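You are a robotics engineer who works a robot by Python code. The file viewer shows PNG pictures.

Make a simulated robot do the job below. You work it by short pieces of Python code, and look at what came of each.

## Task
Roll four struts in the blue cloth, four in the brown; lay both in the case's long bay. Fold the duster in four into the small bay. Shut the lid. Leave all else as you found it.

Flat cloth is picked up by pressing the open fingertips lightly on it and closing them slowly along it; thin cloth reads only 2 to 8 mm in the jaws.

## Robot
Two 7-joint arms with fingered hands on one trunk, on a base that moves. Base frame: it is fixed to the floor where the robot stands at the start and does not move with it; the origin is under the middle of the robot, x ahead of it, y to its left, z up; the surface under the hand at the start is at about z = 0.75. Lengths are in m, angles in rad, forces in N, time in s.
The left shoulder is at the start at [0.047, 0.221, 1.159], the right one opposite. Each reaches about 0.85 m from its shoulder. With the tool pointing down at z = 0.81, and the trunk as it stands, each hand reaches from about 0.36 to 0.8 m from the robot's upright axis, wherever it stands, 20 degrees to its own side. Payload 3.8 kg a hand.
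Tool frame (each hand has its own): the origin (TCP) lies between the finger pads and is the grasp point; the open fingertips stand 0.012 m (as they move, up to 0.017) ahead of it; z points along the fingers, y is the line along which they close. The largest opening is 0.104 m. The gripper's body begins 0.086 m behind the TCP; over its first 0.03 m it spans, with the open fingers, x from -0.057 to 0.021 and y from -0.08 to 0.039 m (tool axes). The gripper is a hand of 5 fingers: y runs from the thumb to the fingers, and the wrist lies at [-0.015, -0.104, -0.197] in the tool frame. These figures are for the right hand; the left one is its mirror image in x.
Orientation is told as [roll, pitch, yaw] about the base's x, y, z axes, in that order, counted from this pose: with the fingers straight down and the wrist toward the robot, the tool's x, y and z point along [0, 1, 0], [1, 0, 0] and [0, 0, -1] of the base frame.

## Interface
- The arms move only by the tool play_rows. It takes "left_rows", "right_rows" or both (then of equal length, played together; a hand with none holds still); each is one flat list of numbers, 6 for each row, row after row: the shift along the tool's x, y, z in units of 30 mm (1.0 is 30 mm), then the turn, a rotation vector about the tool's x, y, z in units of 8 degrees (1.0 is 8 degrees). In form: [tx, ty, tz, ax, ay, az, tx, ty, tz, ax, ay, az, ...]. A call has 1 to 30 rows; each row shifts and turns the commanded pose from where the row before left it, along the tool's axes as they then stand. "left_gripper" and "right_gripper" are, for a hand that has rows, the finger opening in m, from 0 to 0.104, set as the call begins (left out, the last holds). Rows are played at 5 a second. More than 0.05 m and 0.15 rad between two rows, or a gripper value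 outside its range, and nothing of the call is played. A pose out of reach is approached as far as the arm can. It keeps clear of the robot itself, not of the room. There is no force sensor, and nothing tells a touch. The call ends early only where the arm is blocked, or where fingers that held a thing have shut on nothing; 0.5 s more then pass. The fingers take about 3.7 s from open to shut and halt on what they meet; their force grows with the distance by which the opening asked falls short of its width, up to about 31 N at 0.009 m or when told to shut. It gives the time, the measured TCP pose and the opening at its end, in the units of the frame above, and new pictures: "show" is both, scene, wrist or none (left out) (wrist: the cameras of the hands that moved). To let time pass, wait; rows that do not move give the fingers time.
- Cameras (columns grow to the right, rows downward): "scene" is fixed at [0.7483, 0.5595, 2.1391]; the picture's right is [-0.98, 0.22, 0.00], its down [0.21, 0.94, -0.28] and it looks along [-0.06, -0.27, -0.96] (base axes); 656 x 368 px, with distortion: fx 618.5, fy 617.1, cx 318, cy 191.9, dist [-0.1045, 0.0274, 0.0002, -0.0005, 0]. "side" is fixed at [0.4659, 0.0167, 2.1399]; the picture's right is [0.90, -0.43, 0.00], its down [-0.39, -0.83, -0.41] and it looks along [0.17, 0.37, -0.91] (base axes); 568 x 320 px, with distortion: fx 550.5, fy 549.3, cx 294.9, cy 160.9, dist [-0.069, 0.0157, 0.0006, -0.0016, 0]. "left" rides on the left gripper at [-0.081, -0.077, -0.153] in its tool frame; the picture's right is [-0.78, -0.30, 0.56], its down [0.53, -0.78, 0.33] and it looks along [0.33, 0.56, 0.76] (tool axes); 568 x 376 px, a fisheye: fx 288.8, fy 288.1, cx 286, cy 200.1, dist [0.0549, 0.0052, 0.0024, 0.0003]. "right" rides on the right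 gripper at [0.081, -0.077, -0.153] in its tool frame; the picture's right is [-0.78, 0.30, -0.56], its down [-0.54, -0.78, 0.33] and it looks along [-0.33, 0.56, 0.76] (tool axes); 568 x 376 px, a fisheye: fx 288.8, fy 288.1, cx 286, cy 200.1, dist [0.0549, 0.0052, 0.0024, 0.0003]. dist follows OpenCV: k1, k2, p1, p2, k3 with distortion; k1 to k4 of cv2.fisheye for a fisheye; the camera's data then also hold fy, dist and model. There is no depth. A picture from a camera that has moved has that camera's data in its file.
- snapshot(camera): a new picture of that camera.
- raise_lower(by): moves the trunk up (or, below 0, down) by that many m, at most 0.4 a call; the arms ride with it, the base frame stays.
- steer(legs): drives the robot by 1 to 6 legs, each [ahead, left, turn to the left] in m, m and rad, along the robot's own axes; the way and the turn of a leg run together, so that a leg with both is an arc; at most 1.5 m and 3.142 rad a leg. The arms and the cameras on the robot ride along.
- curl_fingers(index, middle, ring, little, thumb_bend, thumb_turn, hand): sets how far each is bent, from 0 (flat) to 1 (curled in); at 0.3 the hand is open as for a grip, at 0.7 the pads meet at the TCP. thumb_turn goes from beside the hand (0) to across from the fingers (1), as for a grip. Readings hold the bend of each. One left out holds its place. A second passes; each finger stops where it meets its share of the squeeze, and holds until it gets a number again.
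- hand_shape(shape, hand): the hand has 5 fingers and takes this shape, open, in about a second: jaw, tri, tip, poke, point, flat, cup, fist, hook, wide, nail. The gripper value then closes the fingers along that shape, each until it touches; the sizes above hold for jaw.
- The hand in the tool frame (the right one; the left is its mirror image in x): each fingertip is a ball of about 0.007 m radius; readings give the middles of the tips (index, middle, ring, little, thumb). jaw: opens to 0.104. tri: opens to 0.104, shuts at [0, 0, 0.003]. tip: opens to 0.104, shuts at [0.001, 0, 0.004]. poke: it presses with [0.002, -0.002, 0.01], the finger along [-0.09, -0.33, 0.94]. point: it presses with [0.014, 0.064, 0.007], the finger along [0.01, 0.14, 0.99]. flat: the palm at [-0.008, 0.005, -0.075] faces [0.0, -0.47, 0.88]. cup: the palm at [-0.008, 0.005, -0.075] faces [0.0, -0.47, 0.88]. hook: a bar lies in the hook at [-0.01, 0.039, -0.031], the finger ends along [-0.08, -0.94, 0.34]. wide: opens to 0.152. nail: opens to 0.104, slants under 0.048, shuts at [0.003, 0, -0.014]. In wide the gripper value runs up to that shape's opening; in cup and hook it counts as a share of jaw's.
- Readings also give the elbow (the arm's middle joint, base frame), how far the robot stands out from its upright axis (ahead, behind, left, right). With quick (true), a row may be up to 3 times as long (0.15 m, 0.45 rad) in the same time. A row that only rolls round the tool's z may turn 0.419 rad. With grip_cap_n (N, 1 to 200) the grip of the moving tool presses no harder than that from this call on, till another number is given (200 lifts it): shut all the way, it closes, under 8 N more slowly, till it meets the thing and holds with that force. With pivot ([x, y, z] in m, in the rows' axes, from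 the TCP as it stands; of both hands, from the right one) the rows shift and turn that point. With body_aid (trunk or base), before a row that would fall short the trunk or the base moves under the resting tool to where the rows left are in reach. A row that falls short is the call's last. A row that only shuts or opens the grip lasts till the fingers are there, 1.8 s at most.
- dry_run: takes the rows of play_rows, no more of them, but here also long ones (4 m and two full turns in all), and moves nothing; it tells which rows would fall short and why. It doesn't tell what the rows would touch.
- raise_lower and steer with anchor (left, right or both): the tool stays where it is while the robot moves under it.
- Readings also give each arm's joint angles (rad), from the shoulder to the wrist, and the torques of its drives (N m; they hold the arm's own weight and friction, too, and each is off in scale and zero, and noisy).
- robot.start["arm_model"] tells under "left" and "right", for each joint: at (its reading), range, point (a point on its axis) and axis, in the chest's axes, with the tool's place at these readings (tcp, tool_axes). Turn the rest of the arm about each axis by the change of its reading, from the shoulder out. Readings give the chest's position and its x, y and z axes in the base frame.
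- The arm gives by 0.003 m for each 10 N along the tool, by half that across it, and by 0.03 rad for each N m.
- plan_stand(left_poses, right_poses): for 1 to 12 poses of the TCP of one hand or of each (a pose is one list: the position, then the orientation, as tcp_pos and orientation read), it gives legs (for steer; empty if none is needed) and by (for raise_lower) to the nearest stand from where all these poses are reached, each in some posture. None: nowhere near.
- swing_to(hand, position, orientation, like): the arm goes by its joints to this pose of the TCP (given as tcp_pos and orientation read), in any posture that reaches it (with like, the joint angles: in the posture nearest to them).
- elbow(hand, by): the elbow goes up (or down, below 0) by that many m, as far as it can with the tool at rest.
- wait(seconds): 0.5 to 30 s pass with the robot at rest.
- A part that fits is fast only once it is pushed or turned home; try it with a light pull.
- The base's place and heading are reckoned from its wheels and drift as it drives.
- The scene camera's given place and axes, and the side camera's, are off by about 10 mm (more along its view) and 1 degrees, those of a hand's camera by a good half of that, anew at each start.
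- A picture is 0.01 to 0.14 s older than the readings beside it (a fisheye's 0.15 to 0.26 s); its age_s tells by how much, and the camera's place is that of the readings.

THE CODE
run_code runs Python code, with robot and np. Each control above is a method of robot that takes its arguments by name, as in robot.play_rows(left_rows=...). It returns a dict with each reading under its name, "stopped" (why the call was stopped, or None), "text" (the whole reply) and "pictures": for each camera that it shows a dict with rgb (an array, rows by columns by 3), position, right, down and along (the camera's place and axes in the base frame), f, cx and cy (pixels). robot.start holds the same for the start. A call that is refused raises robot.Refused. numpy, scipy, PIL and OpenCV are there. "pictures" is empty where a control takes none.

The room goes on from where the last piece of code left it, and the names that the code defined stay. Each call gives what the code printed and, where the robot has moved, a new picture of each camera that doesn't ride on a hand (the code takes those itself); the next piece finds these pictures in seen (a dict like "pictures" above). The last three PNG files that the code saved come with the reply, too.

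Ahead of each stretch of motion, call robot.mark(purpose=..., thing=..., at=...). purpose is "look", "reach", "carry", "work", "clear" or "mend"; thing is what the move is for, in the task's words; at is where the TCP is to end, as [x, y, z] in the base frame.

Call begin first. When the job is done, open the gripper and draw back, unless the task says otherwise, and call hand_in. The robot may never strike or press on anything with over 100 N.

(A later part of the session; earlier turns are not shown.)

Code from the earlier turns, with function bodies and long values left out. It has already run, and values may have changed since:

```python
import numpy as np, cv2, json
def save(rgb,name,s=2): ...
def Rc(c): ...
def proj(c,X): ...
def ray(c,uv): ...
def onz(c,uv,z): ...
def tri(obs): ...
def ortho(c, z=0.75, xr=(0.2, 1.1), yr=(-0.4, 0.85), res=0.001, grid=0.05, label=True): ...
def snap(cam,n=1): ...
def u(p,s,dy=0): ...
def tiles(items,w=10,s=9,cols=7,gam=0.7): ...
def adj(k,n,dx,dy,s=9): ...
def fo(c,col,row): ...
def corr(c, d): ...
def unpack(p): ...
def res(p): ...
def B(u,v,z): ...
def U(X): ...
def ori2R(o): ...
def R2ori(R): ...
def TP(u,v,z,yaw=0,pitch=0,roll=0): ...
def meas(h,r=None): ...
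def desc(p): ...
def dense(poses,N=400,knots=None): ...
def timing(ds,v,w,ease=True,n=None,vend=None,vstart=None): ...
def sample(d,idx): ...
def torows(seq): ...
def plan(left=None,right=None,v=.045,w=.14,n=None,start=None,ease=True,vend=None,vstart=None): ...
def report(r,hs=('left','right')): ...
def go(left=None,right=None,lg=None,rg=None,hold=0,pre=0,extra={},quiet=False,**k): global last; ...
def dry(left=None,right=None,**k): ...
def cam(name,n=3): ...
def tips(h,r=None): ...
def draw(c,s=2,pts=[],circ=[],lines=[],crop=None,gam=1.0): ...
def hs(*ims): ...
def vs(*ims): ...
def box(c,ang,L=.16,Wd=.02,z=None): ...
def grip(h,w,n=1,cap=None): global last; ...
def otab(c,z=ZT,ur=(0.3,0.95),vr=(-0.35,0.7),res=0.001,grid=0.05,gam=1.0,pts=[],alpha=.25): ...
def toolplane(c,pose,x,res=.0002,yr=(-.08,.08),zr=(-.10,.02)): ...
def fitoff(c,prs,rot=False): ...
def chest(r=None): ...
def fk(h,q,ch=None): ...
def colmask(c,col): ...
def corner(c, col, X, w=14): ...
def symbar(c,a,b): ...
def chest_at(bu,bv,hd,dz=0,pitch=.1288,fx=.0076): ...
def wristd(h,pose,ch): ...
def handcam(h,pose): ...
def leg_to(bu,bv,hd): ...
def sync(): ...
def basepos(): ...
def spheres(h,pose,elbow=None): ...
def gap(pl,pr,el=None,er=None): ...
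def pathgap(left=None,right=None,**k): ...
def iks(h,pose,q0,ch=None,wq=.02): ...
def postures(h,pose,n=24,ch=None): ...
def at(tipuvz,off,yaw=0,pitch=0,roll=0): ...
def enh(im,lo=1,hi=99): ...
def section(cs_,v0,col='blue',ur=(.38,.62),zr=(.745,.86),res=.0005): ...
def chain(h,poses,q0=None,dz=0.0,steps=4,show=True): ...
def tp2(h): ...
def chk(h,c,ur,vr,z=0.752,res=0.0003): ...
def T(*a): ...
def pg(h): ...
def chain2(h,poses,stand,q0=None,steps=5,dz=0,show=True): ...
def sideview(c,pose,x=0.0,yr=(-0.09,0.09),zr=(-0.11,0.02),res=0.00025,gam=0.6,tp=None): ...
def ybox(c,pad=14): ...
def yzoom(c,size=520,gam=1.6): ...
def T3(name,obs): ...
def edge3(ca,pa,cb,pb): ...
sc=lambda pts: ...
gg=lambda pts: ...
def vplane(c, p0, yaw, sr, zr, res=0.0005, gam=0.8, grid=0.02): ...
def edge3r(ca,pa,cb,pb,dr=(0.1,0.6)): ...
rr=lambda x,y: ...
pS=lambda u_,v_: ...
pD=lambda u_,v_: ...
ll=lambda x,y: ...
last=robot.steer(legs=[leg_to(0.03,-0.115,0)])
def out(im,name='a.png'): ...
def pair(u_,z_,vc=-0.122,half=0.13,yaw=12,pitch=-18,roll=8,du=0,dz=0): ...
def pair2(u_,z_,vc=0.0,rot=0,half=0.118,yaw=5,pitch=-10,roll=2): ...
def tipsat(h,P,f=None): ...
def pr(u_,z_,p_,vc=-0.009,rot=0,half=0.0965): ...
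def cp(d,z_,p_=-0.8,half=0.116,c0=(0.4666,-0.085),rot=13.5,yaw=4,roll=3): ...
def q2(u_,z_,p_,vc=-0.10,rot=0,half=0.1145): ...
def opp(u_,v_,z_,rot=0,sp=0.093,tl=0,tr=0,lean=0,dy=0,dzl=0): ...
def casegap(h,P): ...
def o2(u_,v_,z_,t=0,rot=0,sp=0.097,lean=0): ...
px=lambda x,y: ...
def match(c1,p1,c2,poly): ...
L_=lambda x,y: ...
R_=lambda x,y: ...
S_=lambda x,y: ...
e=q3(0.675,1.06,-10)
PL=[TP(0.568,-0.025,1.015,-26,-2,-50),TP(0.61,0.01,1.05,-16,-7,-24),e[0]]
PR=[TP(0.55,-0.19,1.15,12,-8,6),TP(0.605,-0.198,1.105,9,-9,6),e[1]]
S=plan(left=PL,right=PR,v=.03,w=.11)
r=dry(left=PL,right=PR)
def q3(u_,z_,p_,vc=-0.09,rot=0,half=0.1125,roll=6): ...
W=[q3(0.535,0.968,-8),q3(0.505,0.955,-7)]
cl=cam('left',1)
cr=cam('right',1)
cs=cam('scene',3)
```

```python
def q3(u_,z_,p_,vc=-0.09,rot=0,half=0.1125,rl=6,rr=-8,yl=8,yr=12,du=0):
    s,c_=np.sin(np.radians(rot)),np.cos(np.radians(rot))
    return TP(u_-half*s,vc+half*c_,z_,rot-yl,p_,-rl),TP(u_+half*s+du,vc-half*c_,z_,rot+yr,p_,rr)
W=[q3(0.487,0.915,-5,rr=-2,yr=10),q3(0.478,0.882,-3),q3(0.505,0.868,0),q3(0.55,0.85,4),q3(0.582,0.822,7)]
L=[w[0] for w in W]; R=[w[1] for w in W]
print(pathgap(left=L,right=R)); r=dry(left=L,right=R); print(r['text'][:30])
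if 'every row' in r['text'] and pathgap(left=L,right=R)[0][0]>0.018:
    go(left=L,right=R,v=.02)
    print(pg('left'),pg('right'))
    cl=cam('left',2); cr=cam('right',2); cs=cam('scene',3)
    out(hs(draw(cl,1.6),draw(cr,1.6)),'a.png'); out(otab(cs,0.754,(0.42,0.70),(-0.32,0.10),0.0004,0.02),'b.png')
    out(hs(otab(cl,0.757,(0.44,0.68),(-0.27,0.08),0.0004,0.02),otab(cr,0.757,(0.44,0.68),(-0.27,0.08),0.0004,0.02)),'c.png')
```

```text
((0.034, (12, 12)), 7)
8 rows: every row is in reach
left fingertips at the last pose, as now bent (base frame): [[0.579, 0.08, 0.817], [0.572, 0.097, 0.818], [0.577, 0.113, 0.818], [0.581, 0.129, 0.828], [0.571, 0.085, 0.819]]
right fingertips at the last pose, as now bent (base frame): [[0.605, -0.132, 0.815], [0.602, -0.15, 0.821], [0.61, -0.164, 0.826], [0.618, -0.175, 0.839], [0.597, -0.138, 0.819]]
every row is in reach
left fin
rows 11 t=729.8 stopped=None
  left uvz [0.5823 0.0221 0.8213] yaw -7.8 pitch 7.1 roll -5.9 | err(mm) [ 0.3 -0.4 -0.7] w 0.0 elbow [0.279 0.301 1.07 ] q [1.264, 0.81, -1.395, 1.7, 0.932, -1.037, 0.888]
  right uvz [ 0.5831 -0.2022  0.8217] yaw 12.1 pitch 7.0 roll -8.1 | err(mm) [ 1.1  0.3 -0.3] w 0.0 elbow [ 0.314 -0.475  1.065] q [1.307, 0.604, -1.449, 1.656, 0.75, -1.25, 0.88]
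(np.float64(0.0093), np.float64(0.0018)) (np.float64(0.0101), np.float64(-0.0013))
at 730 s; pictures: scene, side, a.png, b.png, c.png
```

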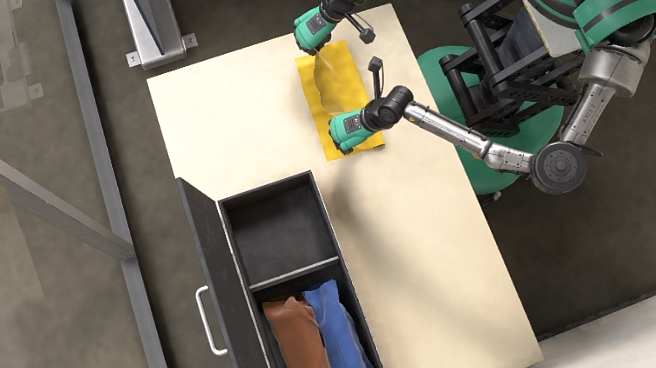

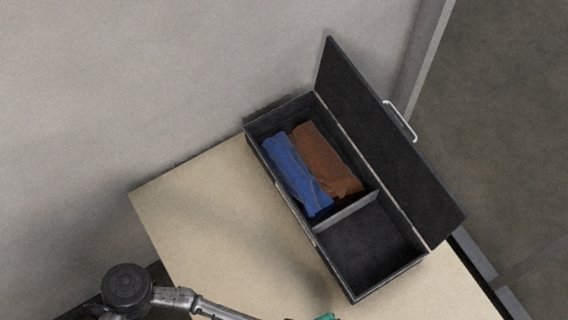

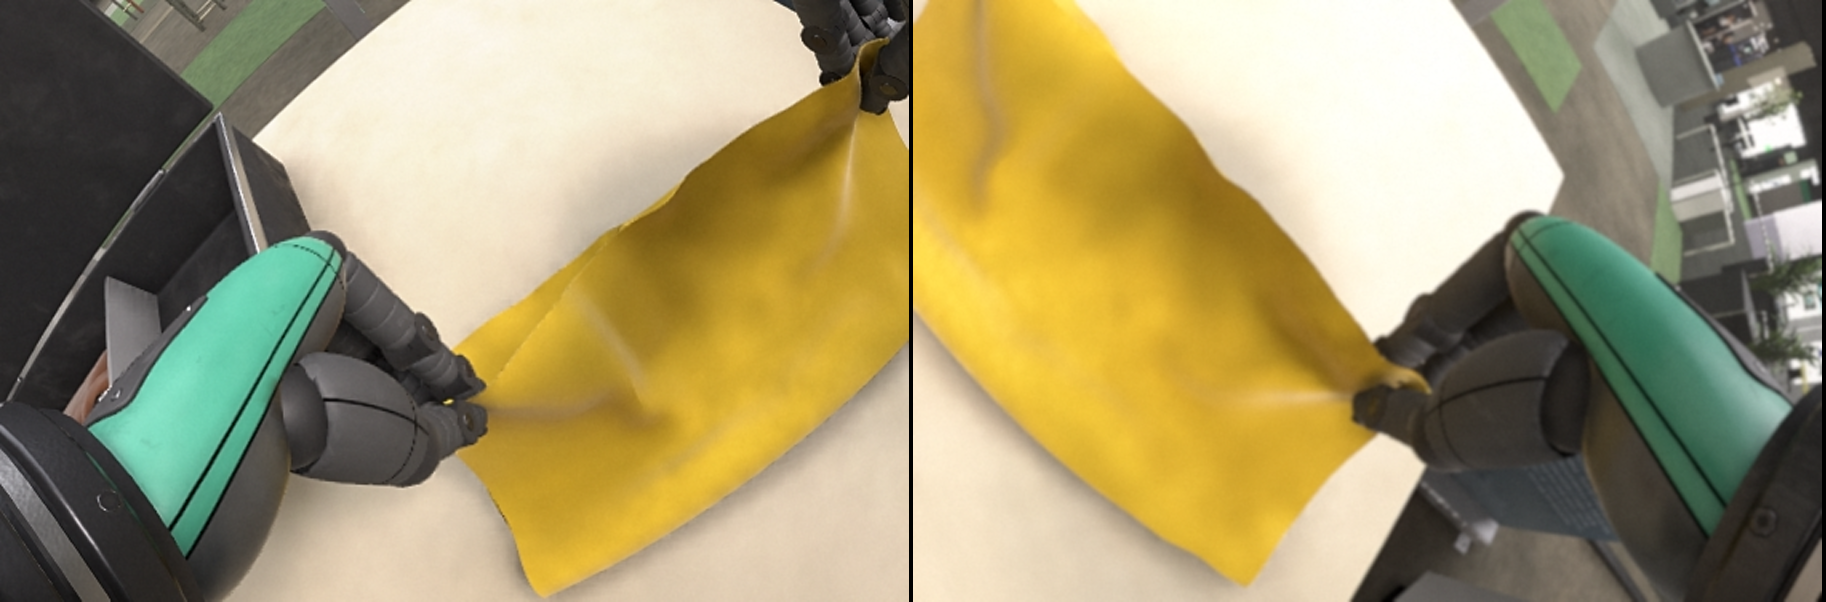

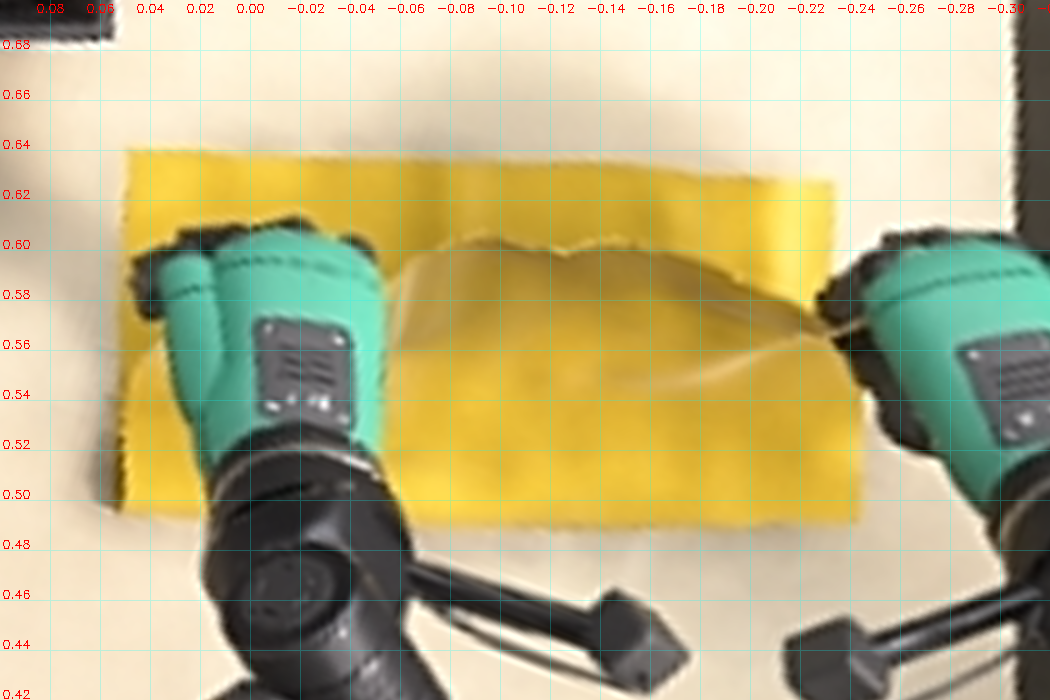

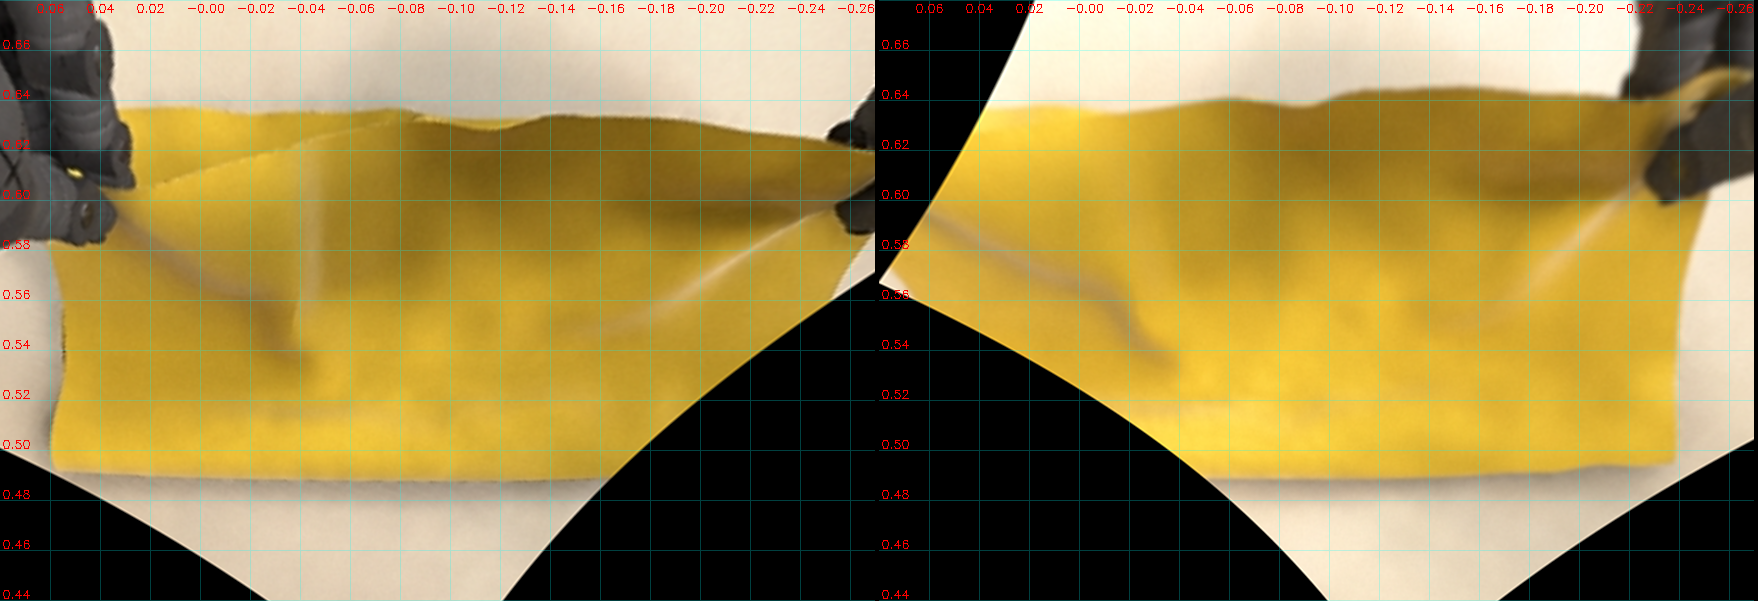

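```python
W=[q3(0.601,0.797,11,du=-0.003),q3(0.611,0.781,14,du=-0.005)]
go(left=[w[0] for w in W],right=[w[1] for w in W],v=.015)
robot.mark(purpose='clear',thing='duster',at=list(q3(0.63,0.81,10)[0][0]))
e=q3(0.620,0.784,14,du=-0.005)
go(left=[e[0]],right=[e[1]],lg=0.044,rg=0.044,n=6,hold=2)
print(pg('left'),pg('right'))
cl=cam('left',2); cr=cam('right',2); cs=cam('scene',3)
out(hs(draw(cl,1.6),draw(cr,1.6)),'a.png'); out(otab(cs,0.754,(0.42,0.70),(-0.32,0.10),0.0004,0.02),'b.png')
```

```text
rows 4 t=731.2 stopped=None
  left uvz [0.6106 0.0219 0.7799] yaw -8.1 pitch 14.0 roll -6.1 | err(mm) [-0.4 -0.6 -1.1] w 0.0 elbow [0.304 0.261 1.056] q [1.255, 0.642, -1.398, 1.382, 1.066, -1.031, 0.703]
  right uvz [ 0.6067 -0.2019  0.781 ] yaw 12.2 pitch 13.9 roll -7.9 | err(mm) [0.7 0.6 0. ] w 0.0 elbow [ 0.329 -0.437  1.053] q [1.286, 0.464, -1.447, 1.361, 0.855, -1.204, 0.719]
rows 8 t=732.9 stopped=None
  left uvz [0.6197 0.022  0.7827] yaw -8.1 pitch 14.1 roll -6.1 | err(mm) [-0.3 -0.5 -1.3] w 0.0432 elbow [0.308 0.254 1.058] q [1.262, 0.616, -1.391, 1.332, 1.082, -1.031, 0.672]
  right uvz [ 0.6153 -0.2021  0.7832] yaw 12.2 pitch 13.8 roll -8.0 | err(mm) [ 0.3  0.4 -0.8] w 0.0447 elbow [ 0.331 -0.431  1.058] q [1.304, 0.443, -1.459, 1.316, 0.876, -1.187, 0.702]
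(np.float64(0.0592), np.float64(0.0603)) (np.float64(0.0595), np.float64(0.0583))
at 733 s; pictures: scene, side, a.png, b.png
```

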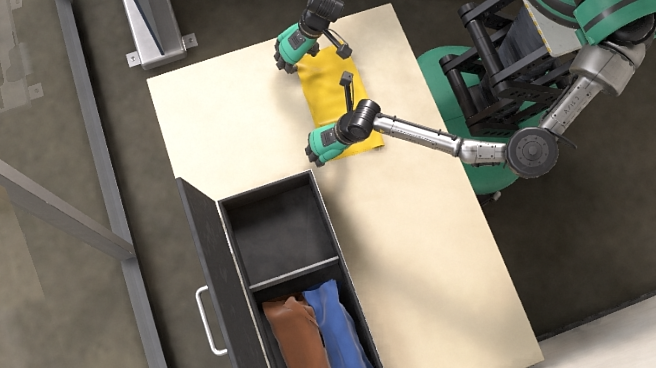

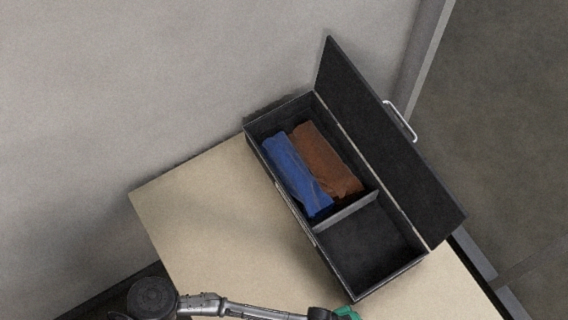

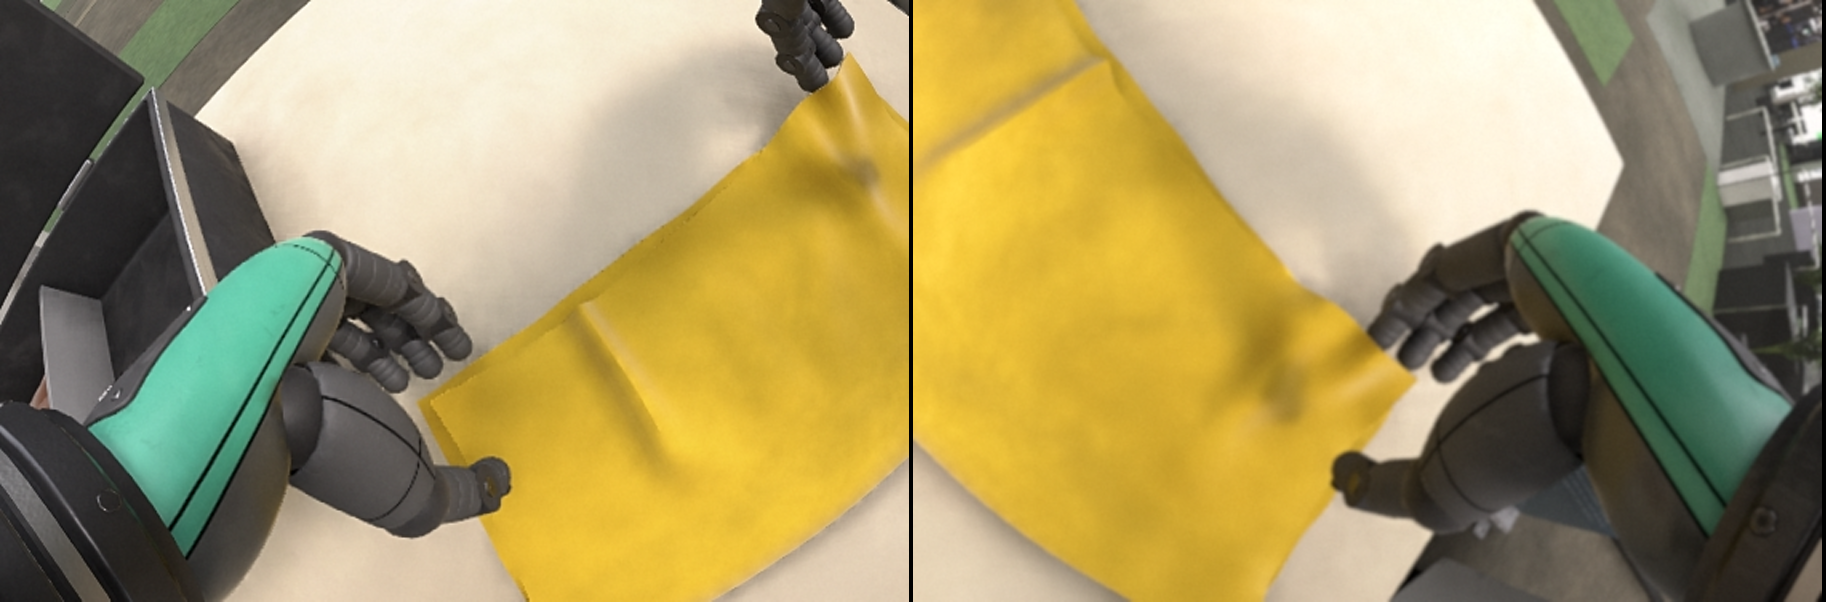

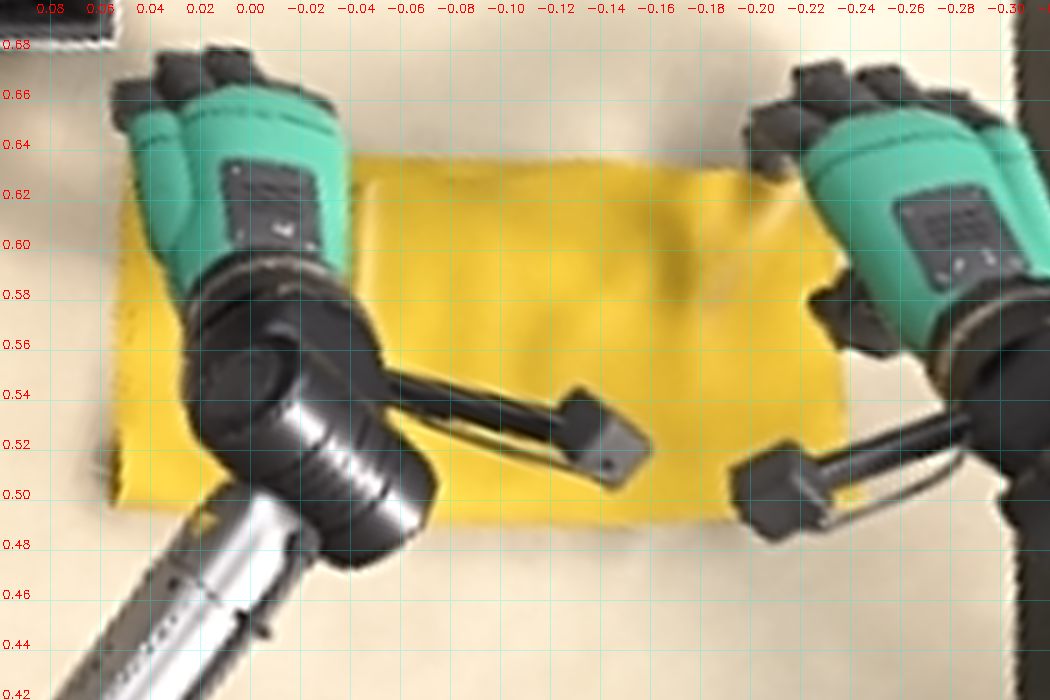

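```python
PL=[TP(0.620,0.022,0.815,-12,8,-4),TP(0.605,0.005,0.84,-50,0,0),TP(0.603,-0.045,0.83,-84,-1,2),TP(0.605,-0.099,0.805,-90,-0.6,2)]
PR=[TP(0.617,-0.205,0.815,14,8,-4),TP(0.555,-0.21,0.84,50,0,0),TP(0.51,-0.16,0.83,84,-1,-3),TP(0.506,-0.0995,0.805,90,-0.6,-3)]
print(pathgap(left=PL,right=PR)); a=chain('left',PL); b=chain('right',PR)
r=dry(left=PL,right=PR); print(r['text'][:30])
if 'every row' in r['text']:
    robot.mark(purpose='reach',thing='duster',at=list(B(0.603,-0.099,0.76)))
    go(left=PL,right=PR,lg=0.046,rg=0.046,v=.04,w=.12)
    cl=cam('left',2); cr=cam('right',2); cs=cam('scene',4)
    print(np.round(tipsat('left',meas('left')),4).tolist()); print(np.round(tipsat('right',meas('right')),4).tolist())
    out(hs(draw(cl,1.6),draw(cr,1.6)),'a.png')
    out(vs(chk('left',cl,(0.46,0.67),(-0.26,0.08),res=0.0004),chk('right',cr,(0.46,0.67),(-0.26,0.08),res=0.0004)),'b.png')
    out(otab(cs,0.754,(0.45,0.68),(-0.28,0.09),0.0003,0.02),'c.png')
```

```text
((0.02, (5, 3)), 14)
l [0.62  0.022 0.815] err 0.0000 [ 1.29  0.69 -1.39  1.48  1.01 -1.01  0.68] elb [0.3   0.273 1.069] wr [0.551 0.066 1.023]
l [0.605 0.005 0.84 ] err 0.0003 [ 1.27  0.77 -1.33  1.52  1.39 -0.85 -0.19] elb [0.287 0.291 1.072] wr [0.549 0.095 1.037]
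l [ 0.603 -0.045  0.83 ] err 0.0002 [ 1.26  0.53 -1.25  1.21  1.71 -1.07 -1.  ] elb [0.319 0.233 1.056] wr [0.6   0.063 1.026]
l [ 0.605 -0.099  0.805] err 0.0001 [ 1.26  0.34 -1.28  1.02  1.71 -1.09 -1.12] elb [0.336 0.18  1.048] wr [0.613 0.008 1.001]
r [ 0.617 -0.205  0.815] err 0.0000 [ 1.31  0.56 -1.42  1.47  0.86 -1.13  0.74] elb [ 0.32  -0.463  1.065] wr [ 0.544 -0.225  1.025]
r [ 0.555 -0.21   0.84 ] err 0.0003 [ 1.26  0.85 -1.37  1.75  1.25 -0.84  0.02] elb [ 0.271 -0.534  1.075] wr [ 0.499 -0.3    1.037]
r [ 0.51 -0.16  0.83] err 0.0002 [ 1.22  0.75 -1.36  1.7   1.58 -0.92 -0.69] elb [ 0.285 -0.512  1.06 ] wr [ 0.503 -0.268  1.026]
r [ 0.506 -0.1    0.805] err 0.0000 [ 1.22  0.56 -1.4   1.57  1.55 -0.92 -0.74] elb [ 0.31  -0.464  1.044] wr [ 0.511 -0.206  1.002]
14 rows: every row is in reach
left fingertips at the last pose, as now bent (base frame): [[0.61, -0.063, 0.8], [0.627, -0.061, 0.801], [0.643, -0.059, 0.805], [0.658, -0.059, 0.818], [0.609, -0.003, 0.801]]
right fingertips at the last pose, as now bent (base frame): [[0.506, -0.015, 0.8], [0.523, -0.013, 0.802], [0.539, -0.01, 0.806], [0.553, -0.008, 0.819], [0.518, -0.073, 0.801]]
every row is in reach
left fin
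rows 16 t=736.5 stopped=None
  left uvz [ 0.6046 -0.099   0.8037] yaw -90.2 pitch -0.6 roll 1.6 | err(mm) [-0.4  0.  -1.3] w 0.045 elbow [0.337 0.18  1.05 ] q [1.274, 0.34, -1.306, 1.011, 1.744, -1.08, -1.121]
  right uvz [ 0.5073 -0.0987  0.8044] yaw 90.1 pitch -0.4 roll -3.1 | err(mm) [ 1.3  0.8 -0.6] w 0.0459 elbow [ 0.313 -0.464  1.046] q [1.232, 0.56, -1.419, 1.567, 1.56, -0.913, -0.74]
[[0.5983, -0.1293, 0.7996], [0.6154, -0.1292, 0.8006], [0.6325, -0.1295, 0.8053], [0.6475, -0.1312, 0.818], [0.6059, -0.0677, 0.8009]]
[[0.5012, -0.0687, 0.7993], [0.5185, -0.0683, 0.8025], [0.5352, -0.068, 0.8064], [0.5496, -0.0663, 0.8188], [0.5073, -0.1298, 0.8009]]
at 737 s; pictures: scene, side, a.png, b.png, c.png
```

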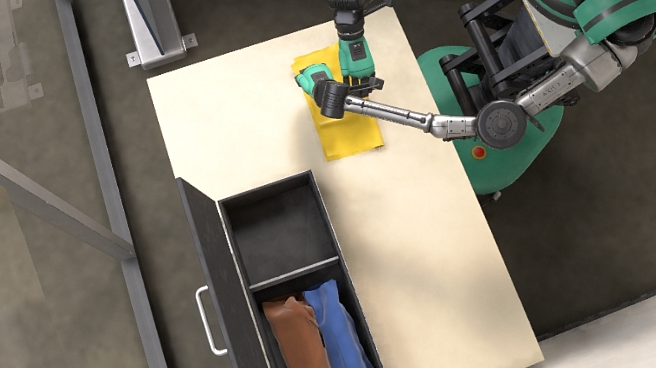

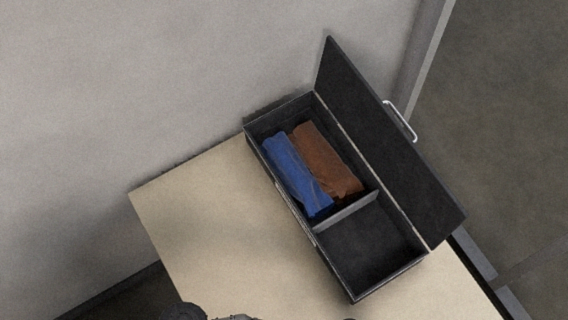

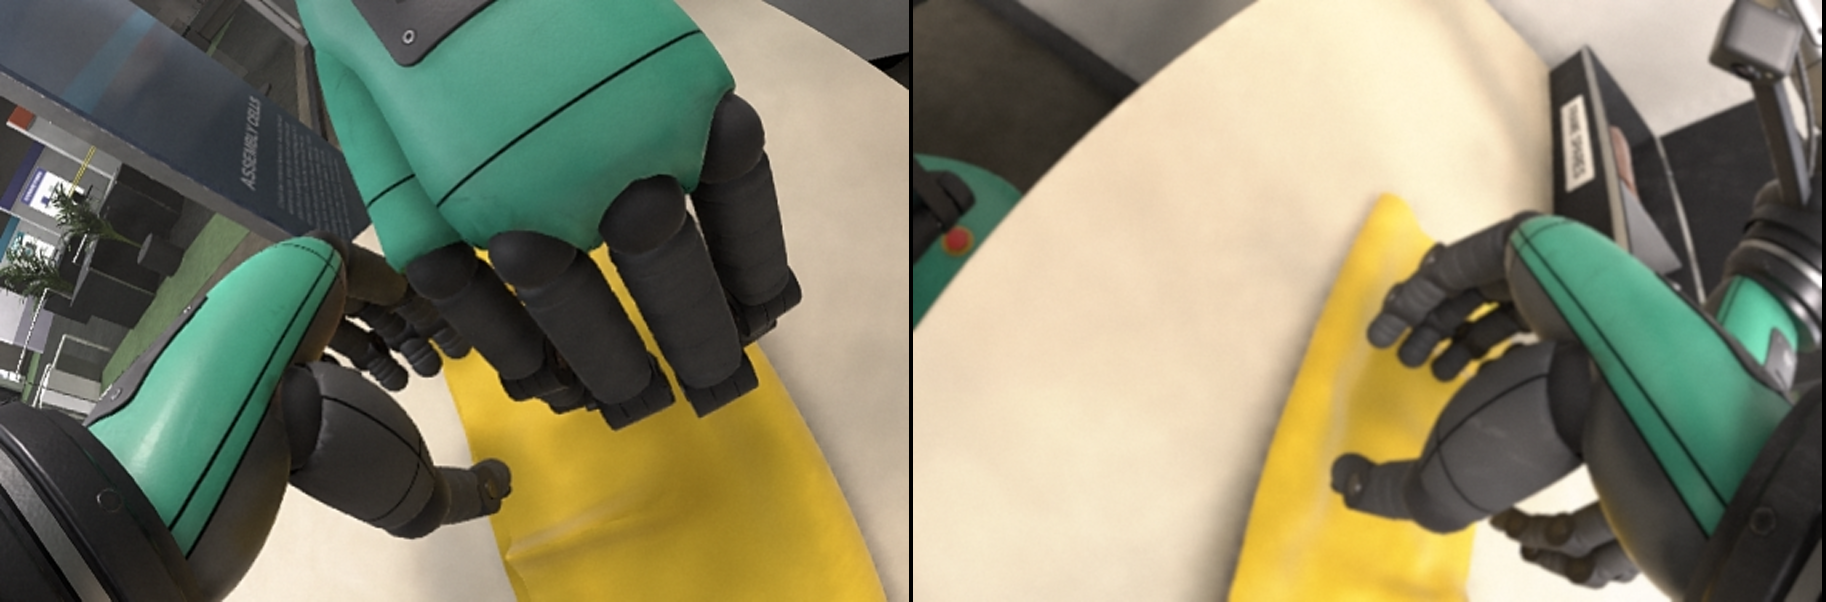

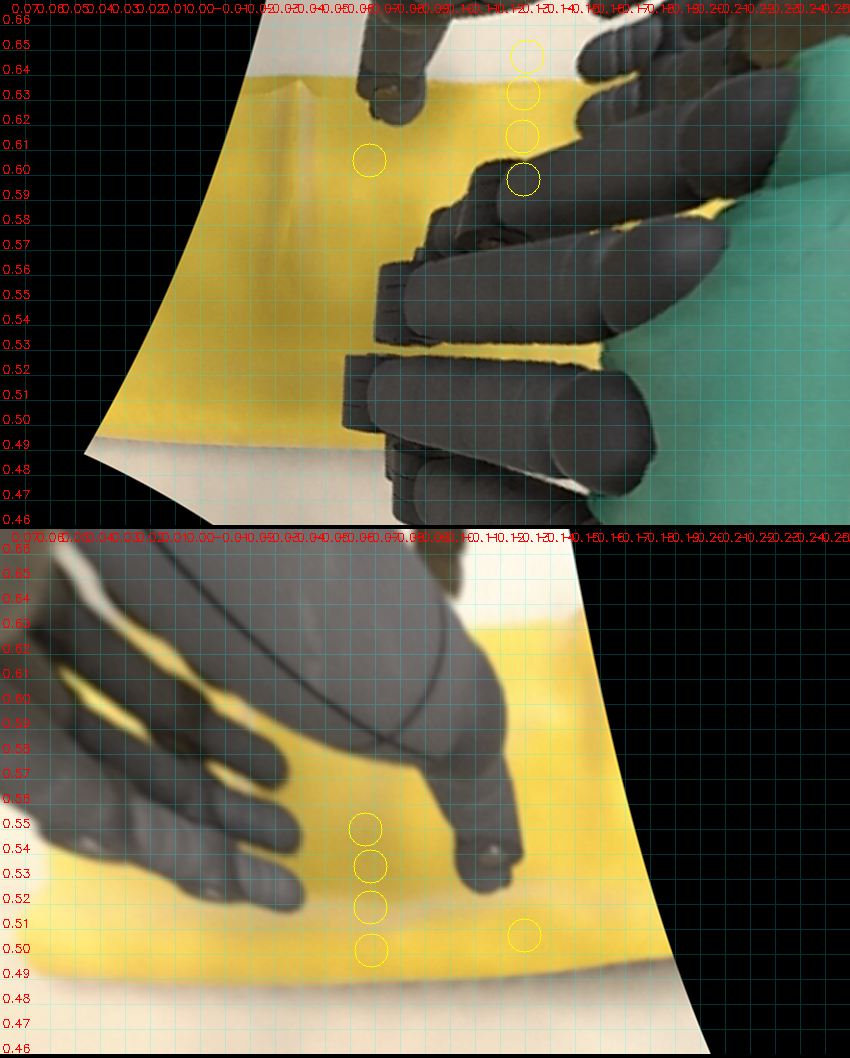

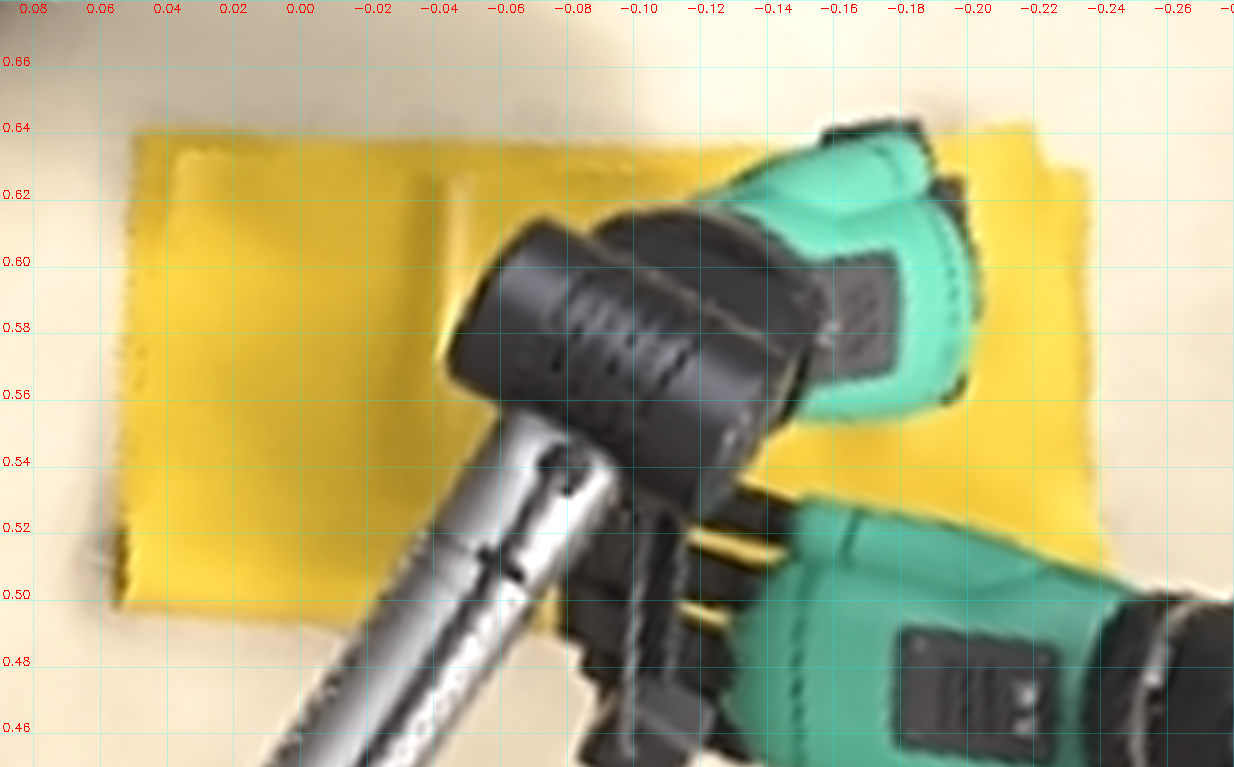

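```python
import inspect
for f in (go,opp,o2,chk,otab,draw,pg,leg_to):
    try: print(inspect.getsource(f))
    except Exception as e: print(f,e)
report(last)
print(tipsat('left',meas('left')));print(tipsat('right',meas('right')))
cl=cam('left',2);cr=cam('right',2);cs=cam('scene',3);cd=cam('side',3)
out(hs([draw(cl,1.5),draw(cr,1.5)]),'a.png')
out(hs([otab(cs,0.752,(0.4,1.0),(-0.3,0.35),0.001,0.05),otab(cd,0.752,(0.4,1.0),(-0.3,0.35),0.001,0.05)]),'b.png')
```

```text
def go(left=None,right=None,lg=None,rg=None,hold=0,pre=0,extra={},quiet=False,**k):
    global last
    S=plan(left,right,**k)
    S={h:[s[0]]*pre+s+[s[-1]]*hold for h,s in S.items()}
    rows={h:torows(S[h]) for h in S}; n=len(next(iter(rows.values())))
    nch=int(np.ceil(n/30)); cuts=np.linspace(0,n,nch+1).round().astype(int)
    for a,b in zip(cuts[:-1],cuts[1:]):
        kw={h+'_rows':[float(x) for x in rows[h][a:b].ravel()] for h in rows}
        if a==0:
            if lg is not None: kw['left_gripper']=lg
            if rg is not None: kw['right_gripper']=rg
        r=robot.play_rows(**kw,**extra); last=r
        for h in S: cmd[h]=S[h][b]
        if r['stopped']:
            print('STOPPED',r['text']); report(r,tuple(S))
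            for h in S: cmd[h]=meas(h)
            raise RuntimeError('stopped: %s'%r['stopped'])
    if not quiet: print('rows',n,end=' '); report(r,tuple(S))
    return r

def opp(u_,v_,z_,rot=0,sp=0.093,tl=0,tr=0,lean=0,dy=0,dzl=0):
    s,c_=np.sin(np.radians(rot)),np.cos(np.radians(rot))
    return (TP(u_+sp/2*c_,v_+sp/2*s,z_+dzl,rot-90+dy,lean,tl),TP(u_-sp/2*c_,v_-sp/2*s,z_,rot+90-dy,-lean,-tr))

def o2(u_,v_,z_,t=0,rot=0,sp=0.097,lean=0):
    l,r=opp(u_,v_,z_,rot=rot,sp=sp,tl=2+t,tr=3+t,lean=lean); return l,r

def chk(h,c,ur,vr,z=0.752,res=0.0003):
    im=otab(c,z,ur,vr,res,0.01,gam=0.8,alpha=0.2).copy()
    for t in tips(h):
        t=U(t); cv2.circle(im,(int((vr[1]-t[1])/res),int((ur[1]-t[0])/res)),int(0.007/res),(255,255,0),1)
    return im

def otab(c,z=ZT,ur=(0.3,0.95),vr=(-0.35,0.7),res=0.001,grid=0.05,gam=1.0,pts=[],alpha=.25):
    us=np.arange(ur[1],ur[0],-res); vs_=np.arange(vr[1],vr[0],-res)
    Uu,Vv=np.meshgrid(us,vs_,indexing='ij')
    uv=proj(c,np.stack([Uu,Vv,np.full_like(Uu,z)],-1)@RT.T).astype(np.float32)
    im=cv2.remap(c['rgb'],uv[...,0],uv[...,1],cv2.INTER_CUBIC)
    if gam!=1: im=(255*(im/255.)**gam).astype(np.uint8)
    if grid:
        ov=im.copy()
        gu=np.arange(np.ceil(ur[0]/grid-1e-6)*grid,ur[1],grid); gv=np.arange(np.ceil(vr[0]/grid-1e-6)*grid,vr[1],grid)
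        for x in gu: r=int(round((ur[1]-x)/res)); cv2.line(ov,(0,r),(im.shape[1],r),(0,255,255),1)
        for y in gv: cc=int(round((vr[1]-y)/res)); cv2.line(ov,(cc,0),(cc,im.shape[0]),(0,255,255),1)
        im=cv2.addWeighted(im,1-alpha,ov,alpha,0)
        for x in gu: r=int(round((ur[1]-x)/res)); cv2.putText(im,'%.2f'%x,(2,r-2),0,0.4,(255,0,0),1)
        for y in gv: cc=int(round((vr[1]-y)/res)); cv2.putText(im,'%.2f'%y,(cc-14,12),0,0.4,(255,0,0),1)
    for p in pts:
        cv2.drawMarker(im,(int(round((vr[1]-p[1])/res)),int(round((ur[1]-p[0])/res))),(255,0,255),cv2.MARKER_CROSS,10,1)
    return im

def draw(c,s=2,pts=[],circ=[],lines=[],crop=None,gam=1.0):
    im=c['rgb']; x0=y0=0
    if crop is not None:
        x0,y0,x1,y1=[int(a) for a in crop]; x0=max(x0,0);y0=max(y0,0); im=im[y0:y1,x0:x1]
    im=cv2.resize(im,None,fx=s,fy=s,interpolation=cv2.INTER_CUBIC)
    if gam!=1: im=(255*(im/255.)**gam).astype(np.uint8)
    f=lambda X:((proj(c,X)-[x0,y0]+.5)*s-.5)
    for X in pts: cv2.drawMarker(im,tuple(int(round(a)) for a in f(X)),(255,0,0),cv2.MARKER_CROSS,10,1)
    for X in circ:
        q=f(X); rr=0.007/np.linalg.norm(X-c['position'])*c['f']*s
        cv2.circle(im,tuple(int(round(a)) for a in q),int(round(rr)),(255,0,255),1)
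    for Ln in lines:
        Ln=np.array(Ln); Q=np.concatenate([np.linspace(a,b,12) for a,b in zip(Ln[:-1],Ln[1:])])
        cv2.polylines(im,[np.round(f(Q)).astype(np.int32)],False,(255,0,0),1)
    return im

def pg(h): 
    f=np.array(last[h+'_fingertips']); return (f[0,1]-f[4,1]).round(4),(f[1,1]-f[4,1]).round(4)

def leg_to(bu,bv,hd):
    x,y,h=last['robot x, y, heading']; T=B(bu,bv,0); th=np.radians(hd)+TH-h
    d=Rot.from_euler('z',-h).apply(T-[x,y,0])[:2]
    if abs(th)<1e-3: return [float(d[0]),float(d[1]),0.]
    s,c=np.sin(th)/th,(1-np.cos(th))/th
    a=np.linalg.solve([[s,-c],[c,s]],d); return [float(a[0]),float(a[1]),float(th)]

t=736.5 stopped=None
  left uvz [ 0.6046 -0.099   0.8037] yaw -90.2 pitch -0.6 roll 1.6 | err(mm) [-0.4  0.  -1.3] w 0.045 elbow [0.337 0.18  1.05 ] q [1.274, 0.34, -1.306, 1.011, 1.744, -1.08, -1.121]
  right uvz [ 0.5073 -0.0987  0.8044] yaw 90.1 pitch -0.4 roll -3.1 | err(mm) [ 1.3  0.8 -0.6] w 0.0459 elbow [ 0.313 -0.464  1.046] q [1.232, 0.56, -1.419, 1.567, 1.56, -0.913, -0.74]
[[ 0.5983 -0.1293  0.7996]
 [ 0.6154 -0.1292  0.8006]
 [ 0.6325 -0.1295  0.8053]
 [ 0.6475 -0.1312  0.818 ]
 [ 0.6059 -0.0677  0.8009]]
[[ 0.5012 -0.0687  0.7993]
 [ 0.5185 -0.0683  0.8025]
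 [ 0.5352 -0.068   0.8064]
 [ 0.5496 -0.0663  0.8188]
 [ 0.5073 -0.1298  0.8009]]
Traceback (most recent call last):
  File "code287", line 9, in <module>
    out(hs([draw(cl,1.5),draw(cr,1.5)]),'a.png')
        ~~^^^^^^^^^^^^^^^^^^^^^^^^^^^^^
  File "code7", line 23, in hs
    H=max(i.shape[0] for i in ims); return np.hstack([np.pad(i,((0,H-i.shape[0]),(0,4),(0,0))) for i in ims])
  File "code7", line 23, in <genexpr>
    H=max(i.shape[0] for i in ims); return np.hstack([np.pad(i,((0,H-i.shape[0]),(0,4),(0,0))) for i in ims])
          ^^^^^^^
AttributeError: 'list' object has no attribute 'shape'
at 737 s; pictures: none, as the robot has not moved
```

```python
out(hs(draw(cl,1.5),draw(cr,1.5)),'a.png')
out(hs(otab(cs,0.752,(0.4,1.0),(-0.3,0.35),0.001,0.05),otab(cd,0.752,(0.4,1.0),(-0.3,0.35),0.001,0.05)),'b.png')
```

```text
at 737 s; pictures: a.png, b.png
```

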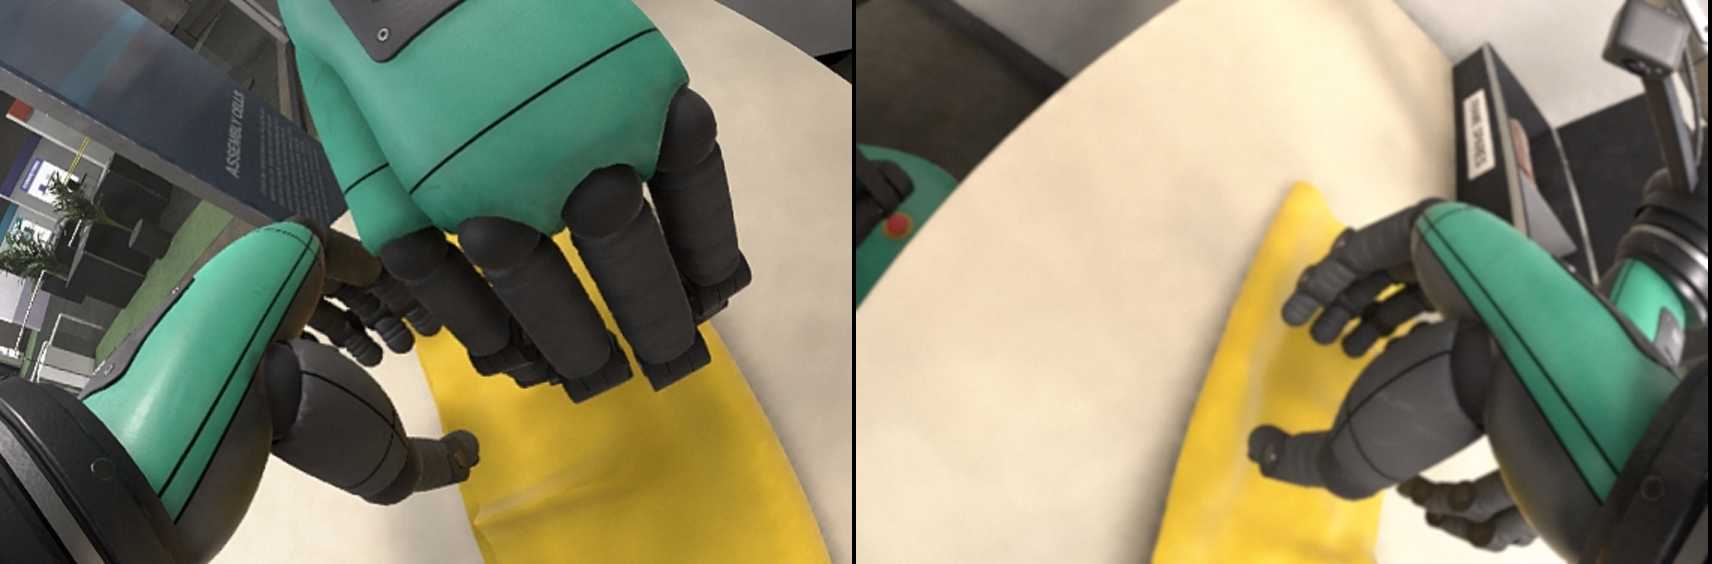

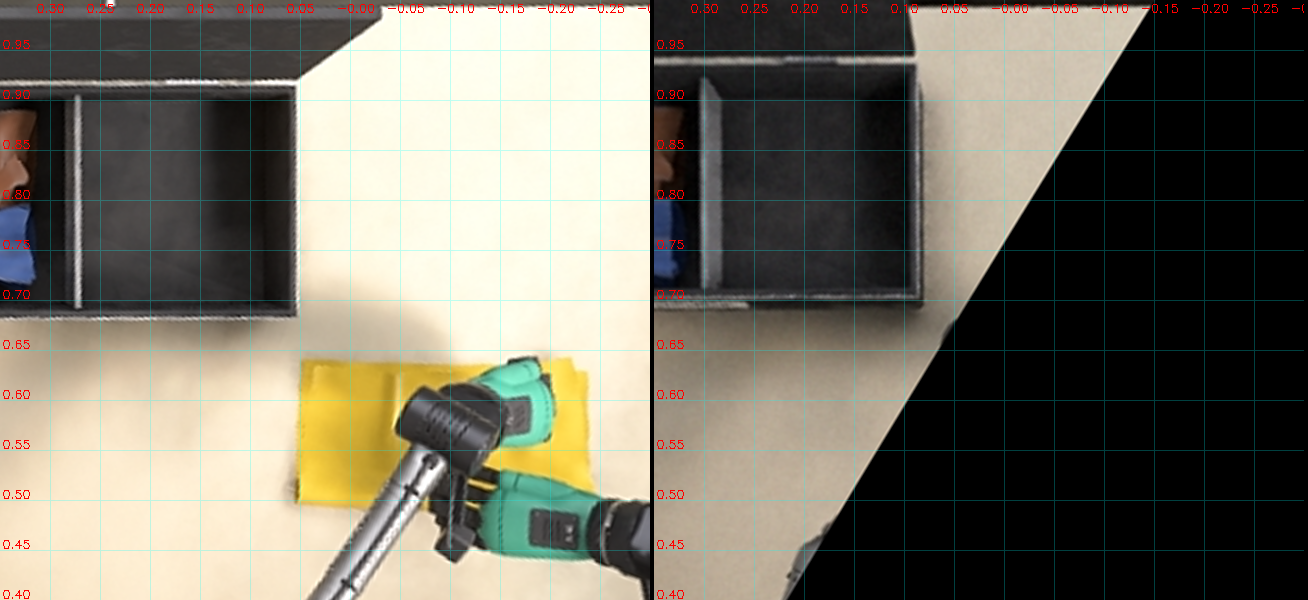

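```python
robot.mark(purpose='reach',thing='duster (middle of the folded half)',at=list(map(float,B(0.603,-0.097,0.757))))
go(left=[TP(0.604,-0.097,0.775,-90,-0.6,2),TP(0.604,-0.097,0.757,-90,-0.6,2)],right=[TP(0.506,-0.0975,0.775,90,-0.6,-3),TP(0.506,-0.0975,0.757,90,-0.6,-3)],v=0.012,hold=1)
print(tipsat('left',meas('left')));print(tipsat('right',meas('right')))
cl=cam('left',2);cr=cam('right',2)
out(hs(draw(cl,1.5),draw(cr,1.5)),'a.png')
```

```text
rows 6 t=738.2 stopped=None
  left uvz [ 0.604  -0.0977  0.7616] yaw -90.1 pitch -0.3 roll 1.9 | err(mm) [-0.  -0.7  4.6] w 0.0462 elbow [0.334 0.164 1.033] q [1.213, 0.284, -1.297, 0.895, 1.731, -1.045, -1.215]
  right uvz [ 0.5061 -0.0965  0.7599] yaw 90.0 pitch -0.5 roll -3.3 | err(mm) [0.1 1.  2.9] w 0.0471 elbow [ 0.31  -0.452  1.029] q [1.176, 0.52, -1.456, 1.48, 1.553, -0.841, -0.81]
[[ 0.5978 -0.128   0.7573]
 [ 0.6148 -0.1279  0.7584]
 [ 0.6319 -0.1282  0.7632]
 [ 0.6469 -0.1299  0.7759]
 [ 0.6035 -0.0655  0.7581]]
[[ 0.5006 -0.0673  0.7559]
 [ 0.5174 -0.0661  0.7581]
 [ 0.5341 -0.0658  0.7621]
 [ 0.5485 -0.0642  0.7745]
 [ 0.5067 -0.1284  0.7563]]
at 738 s; pictures: scene, side, a.png
```

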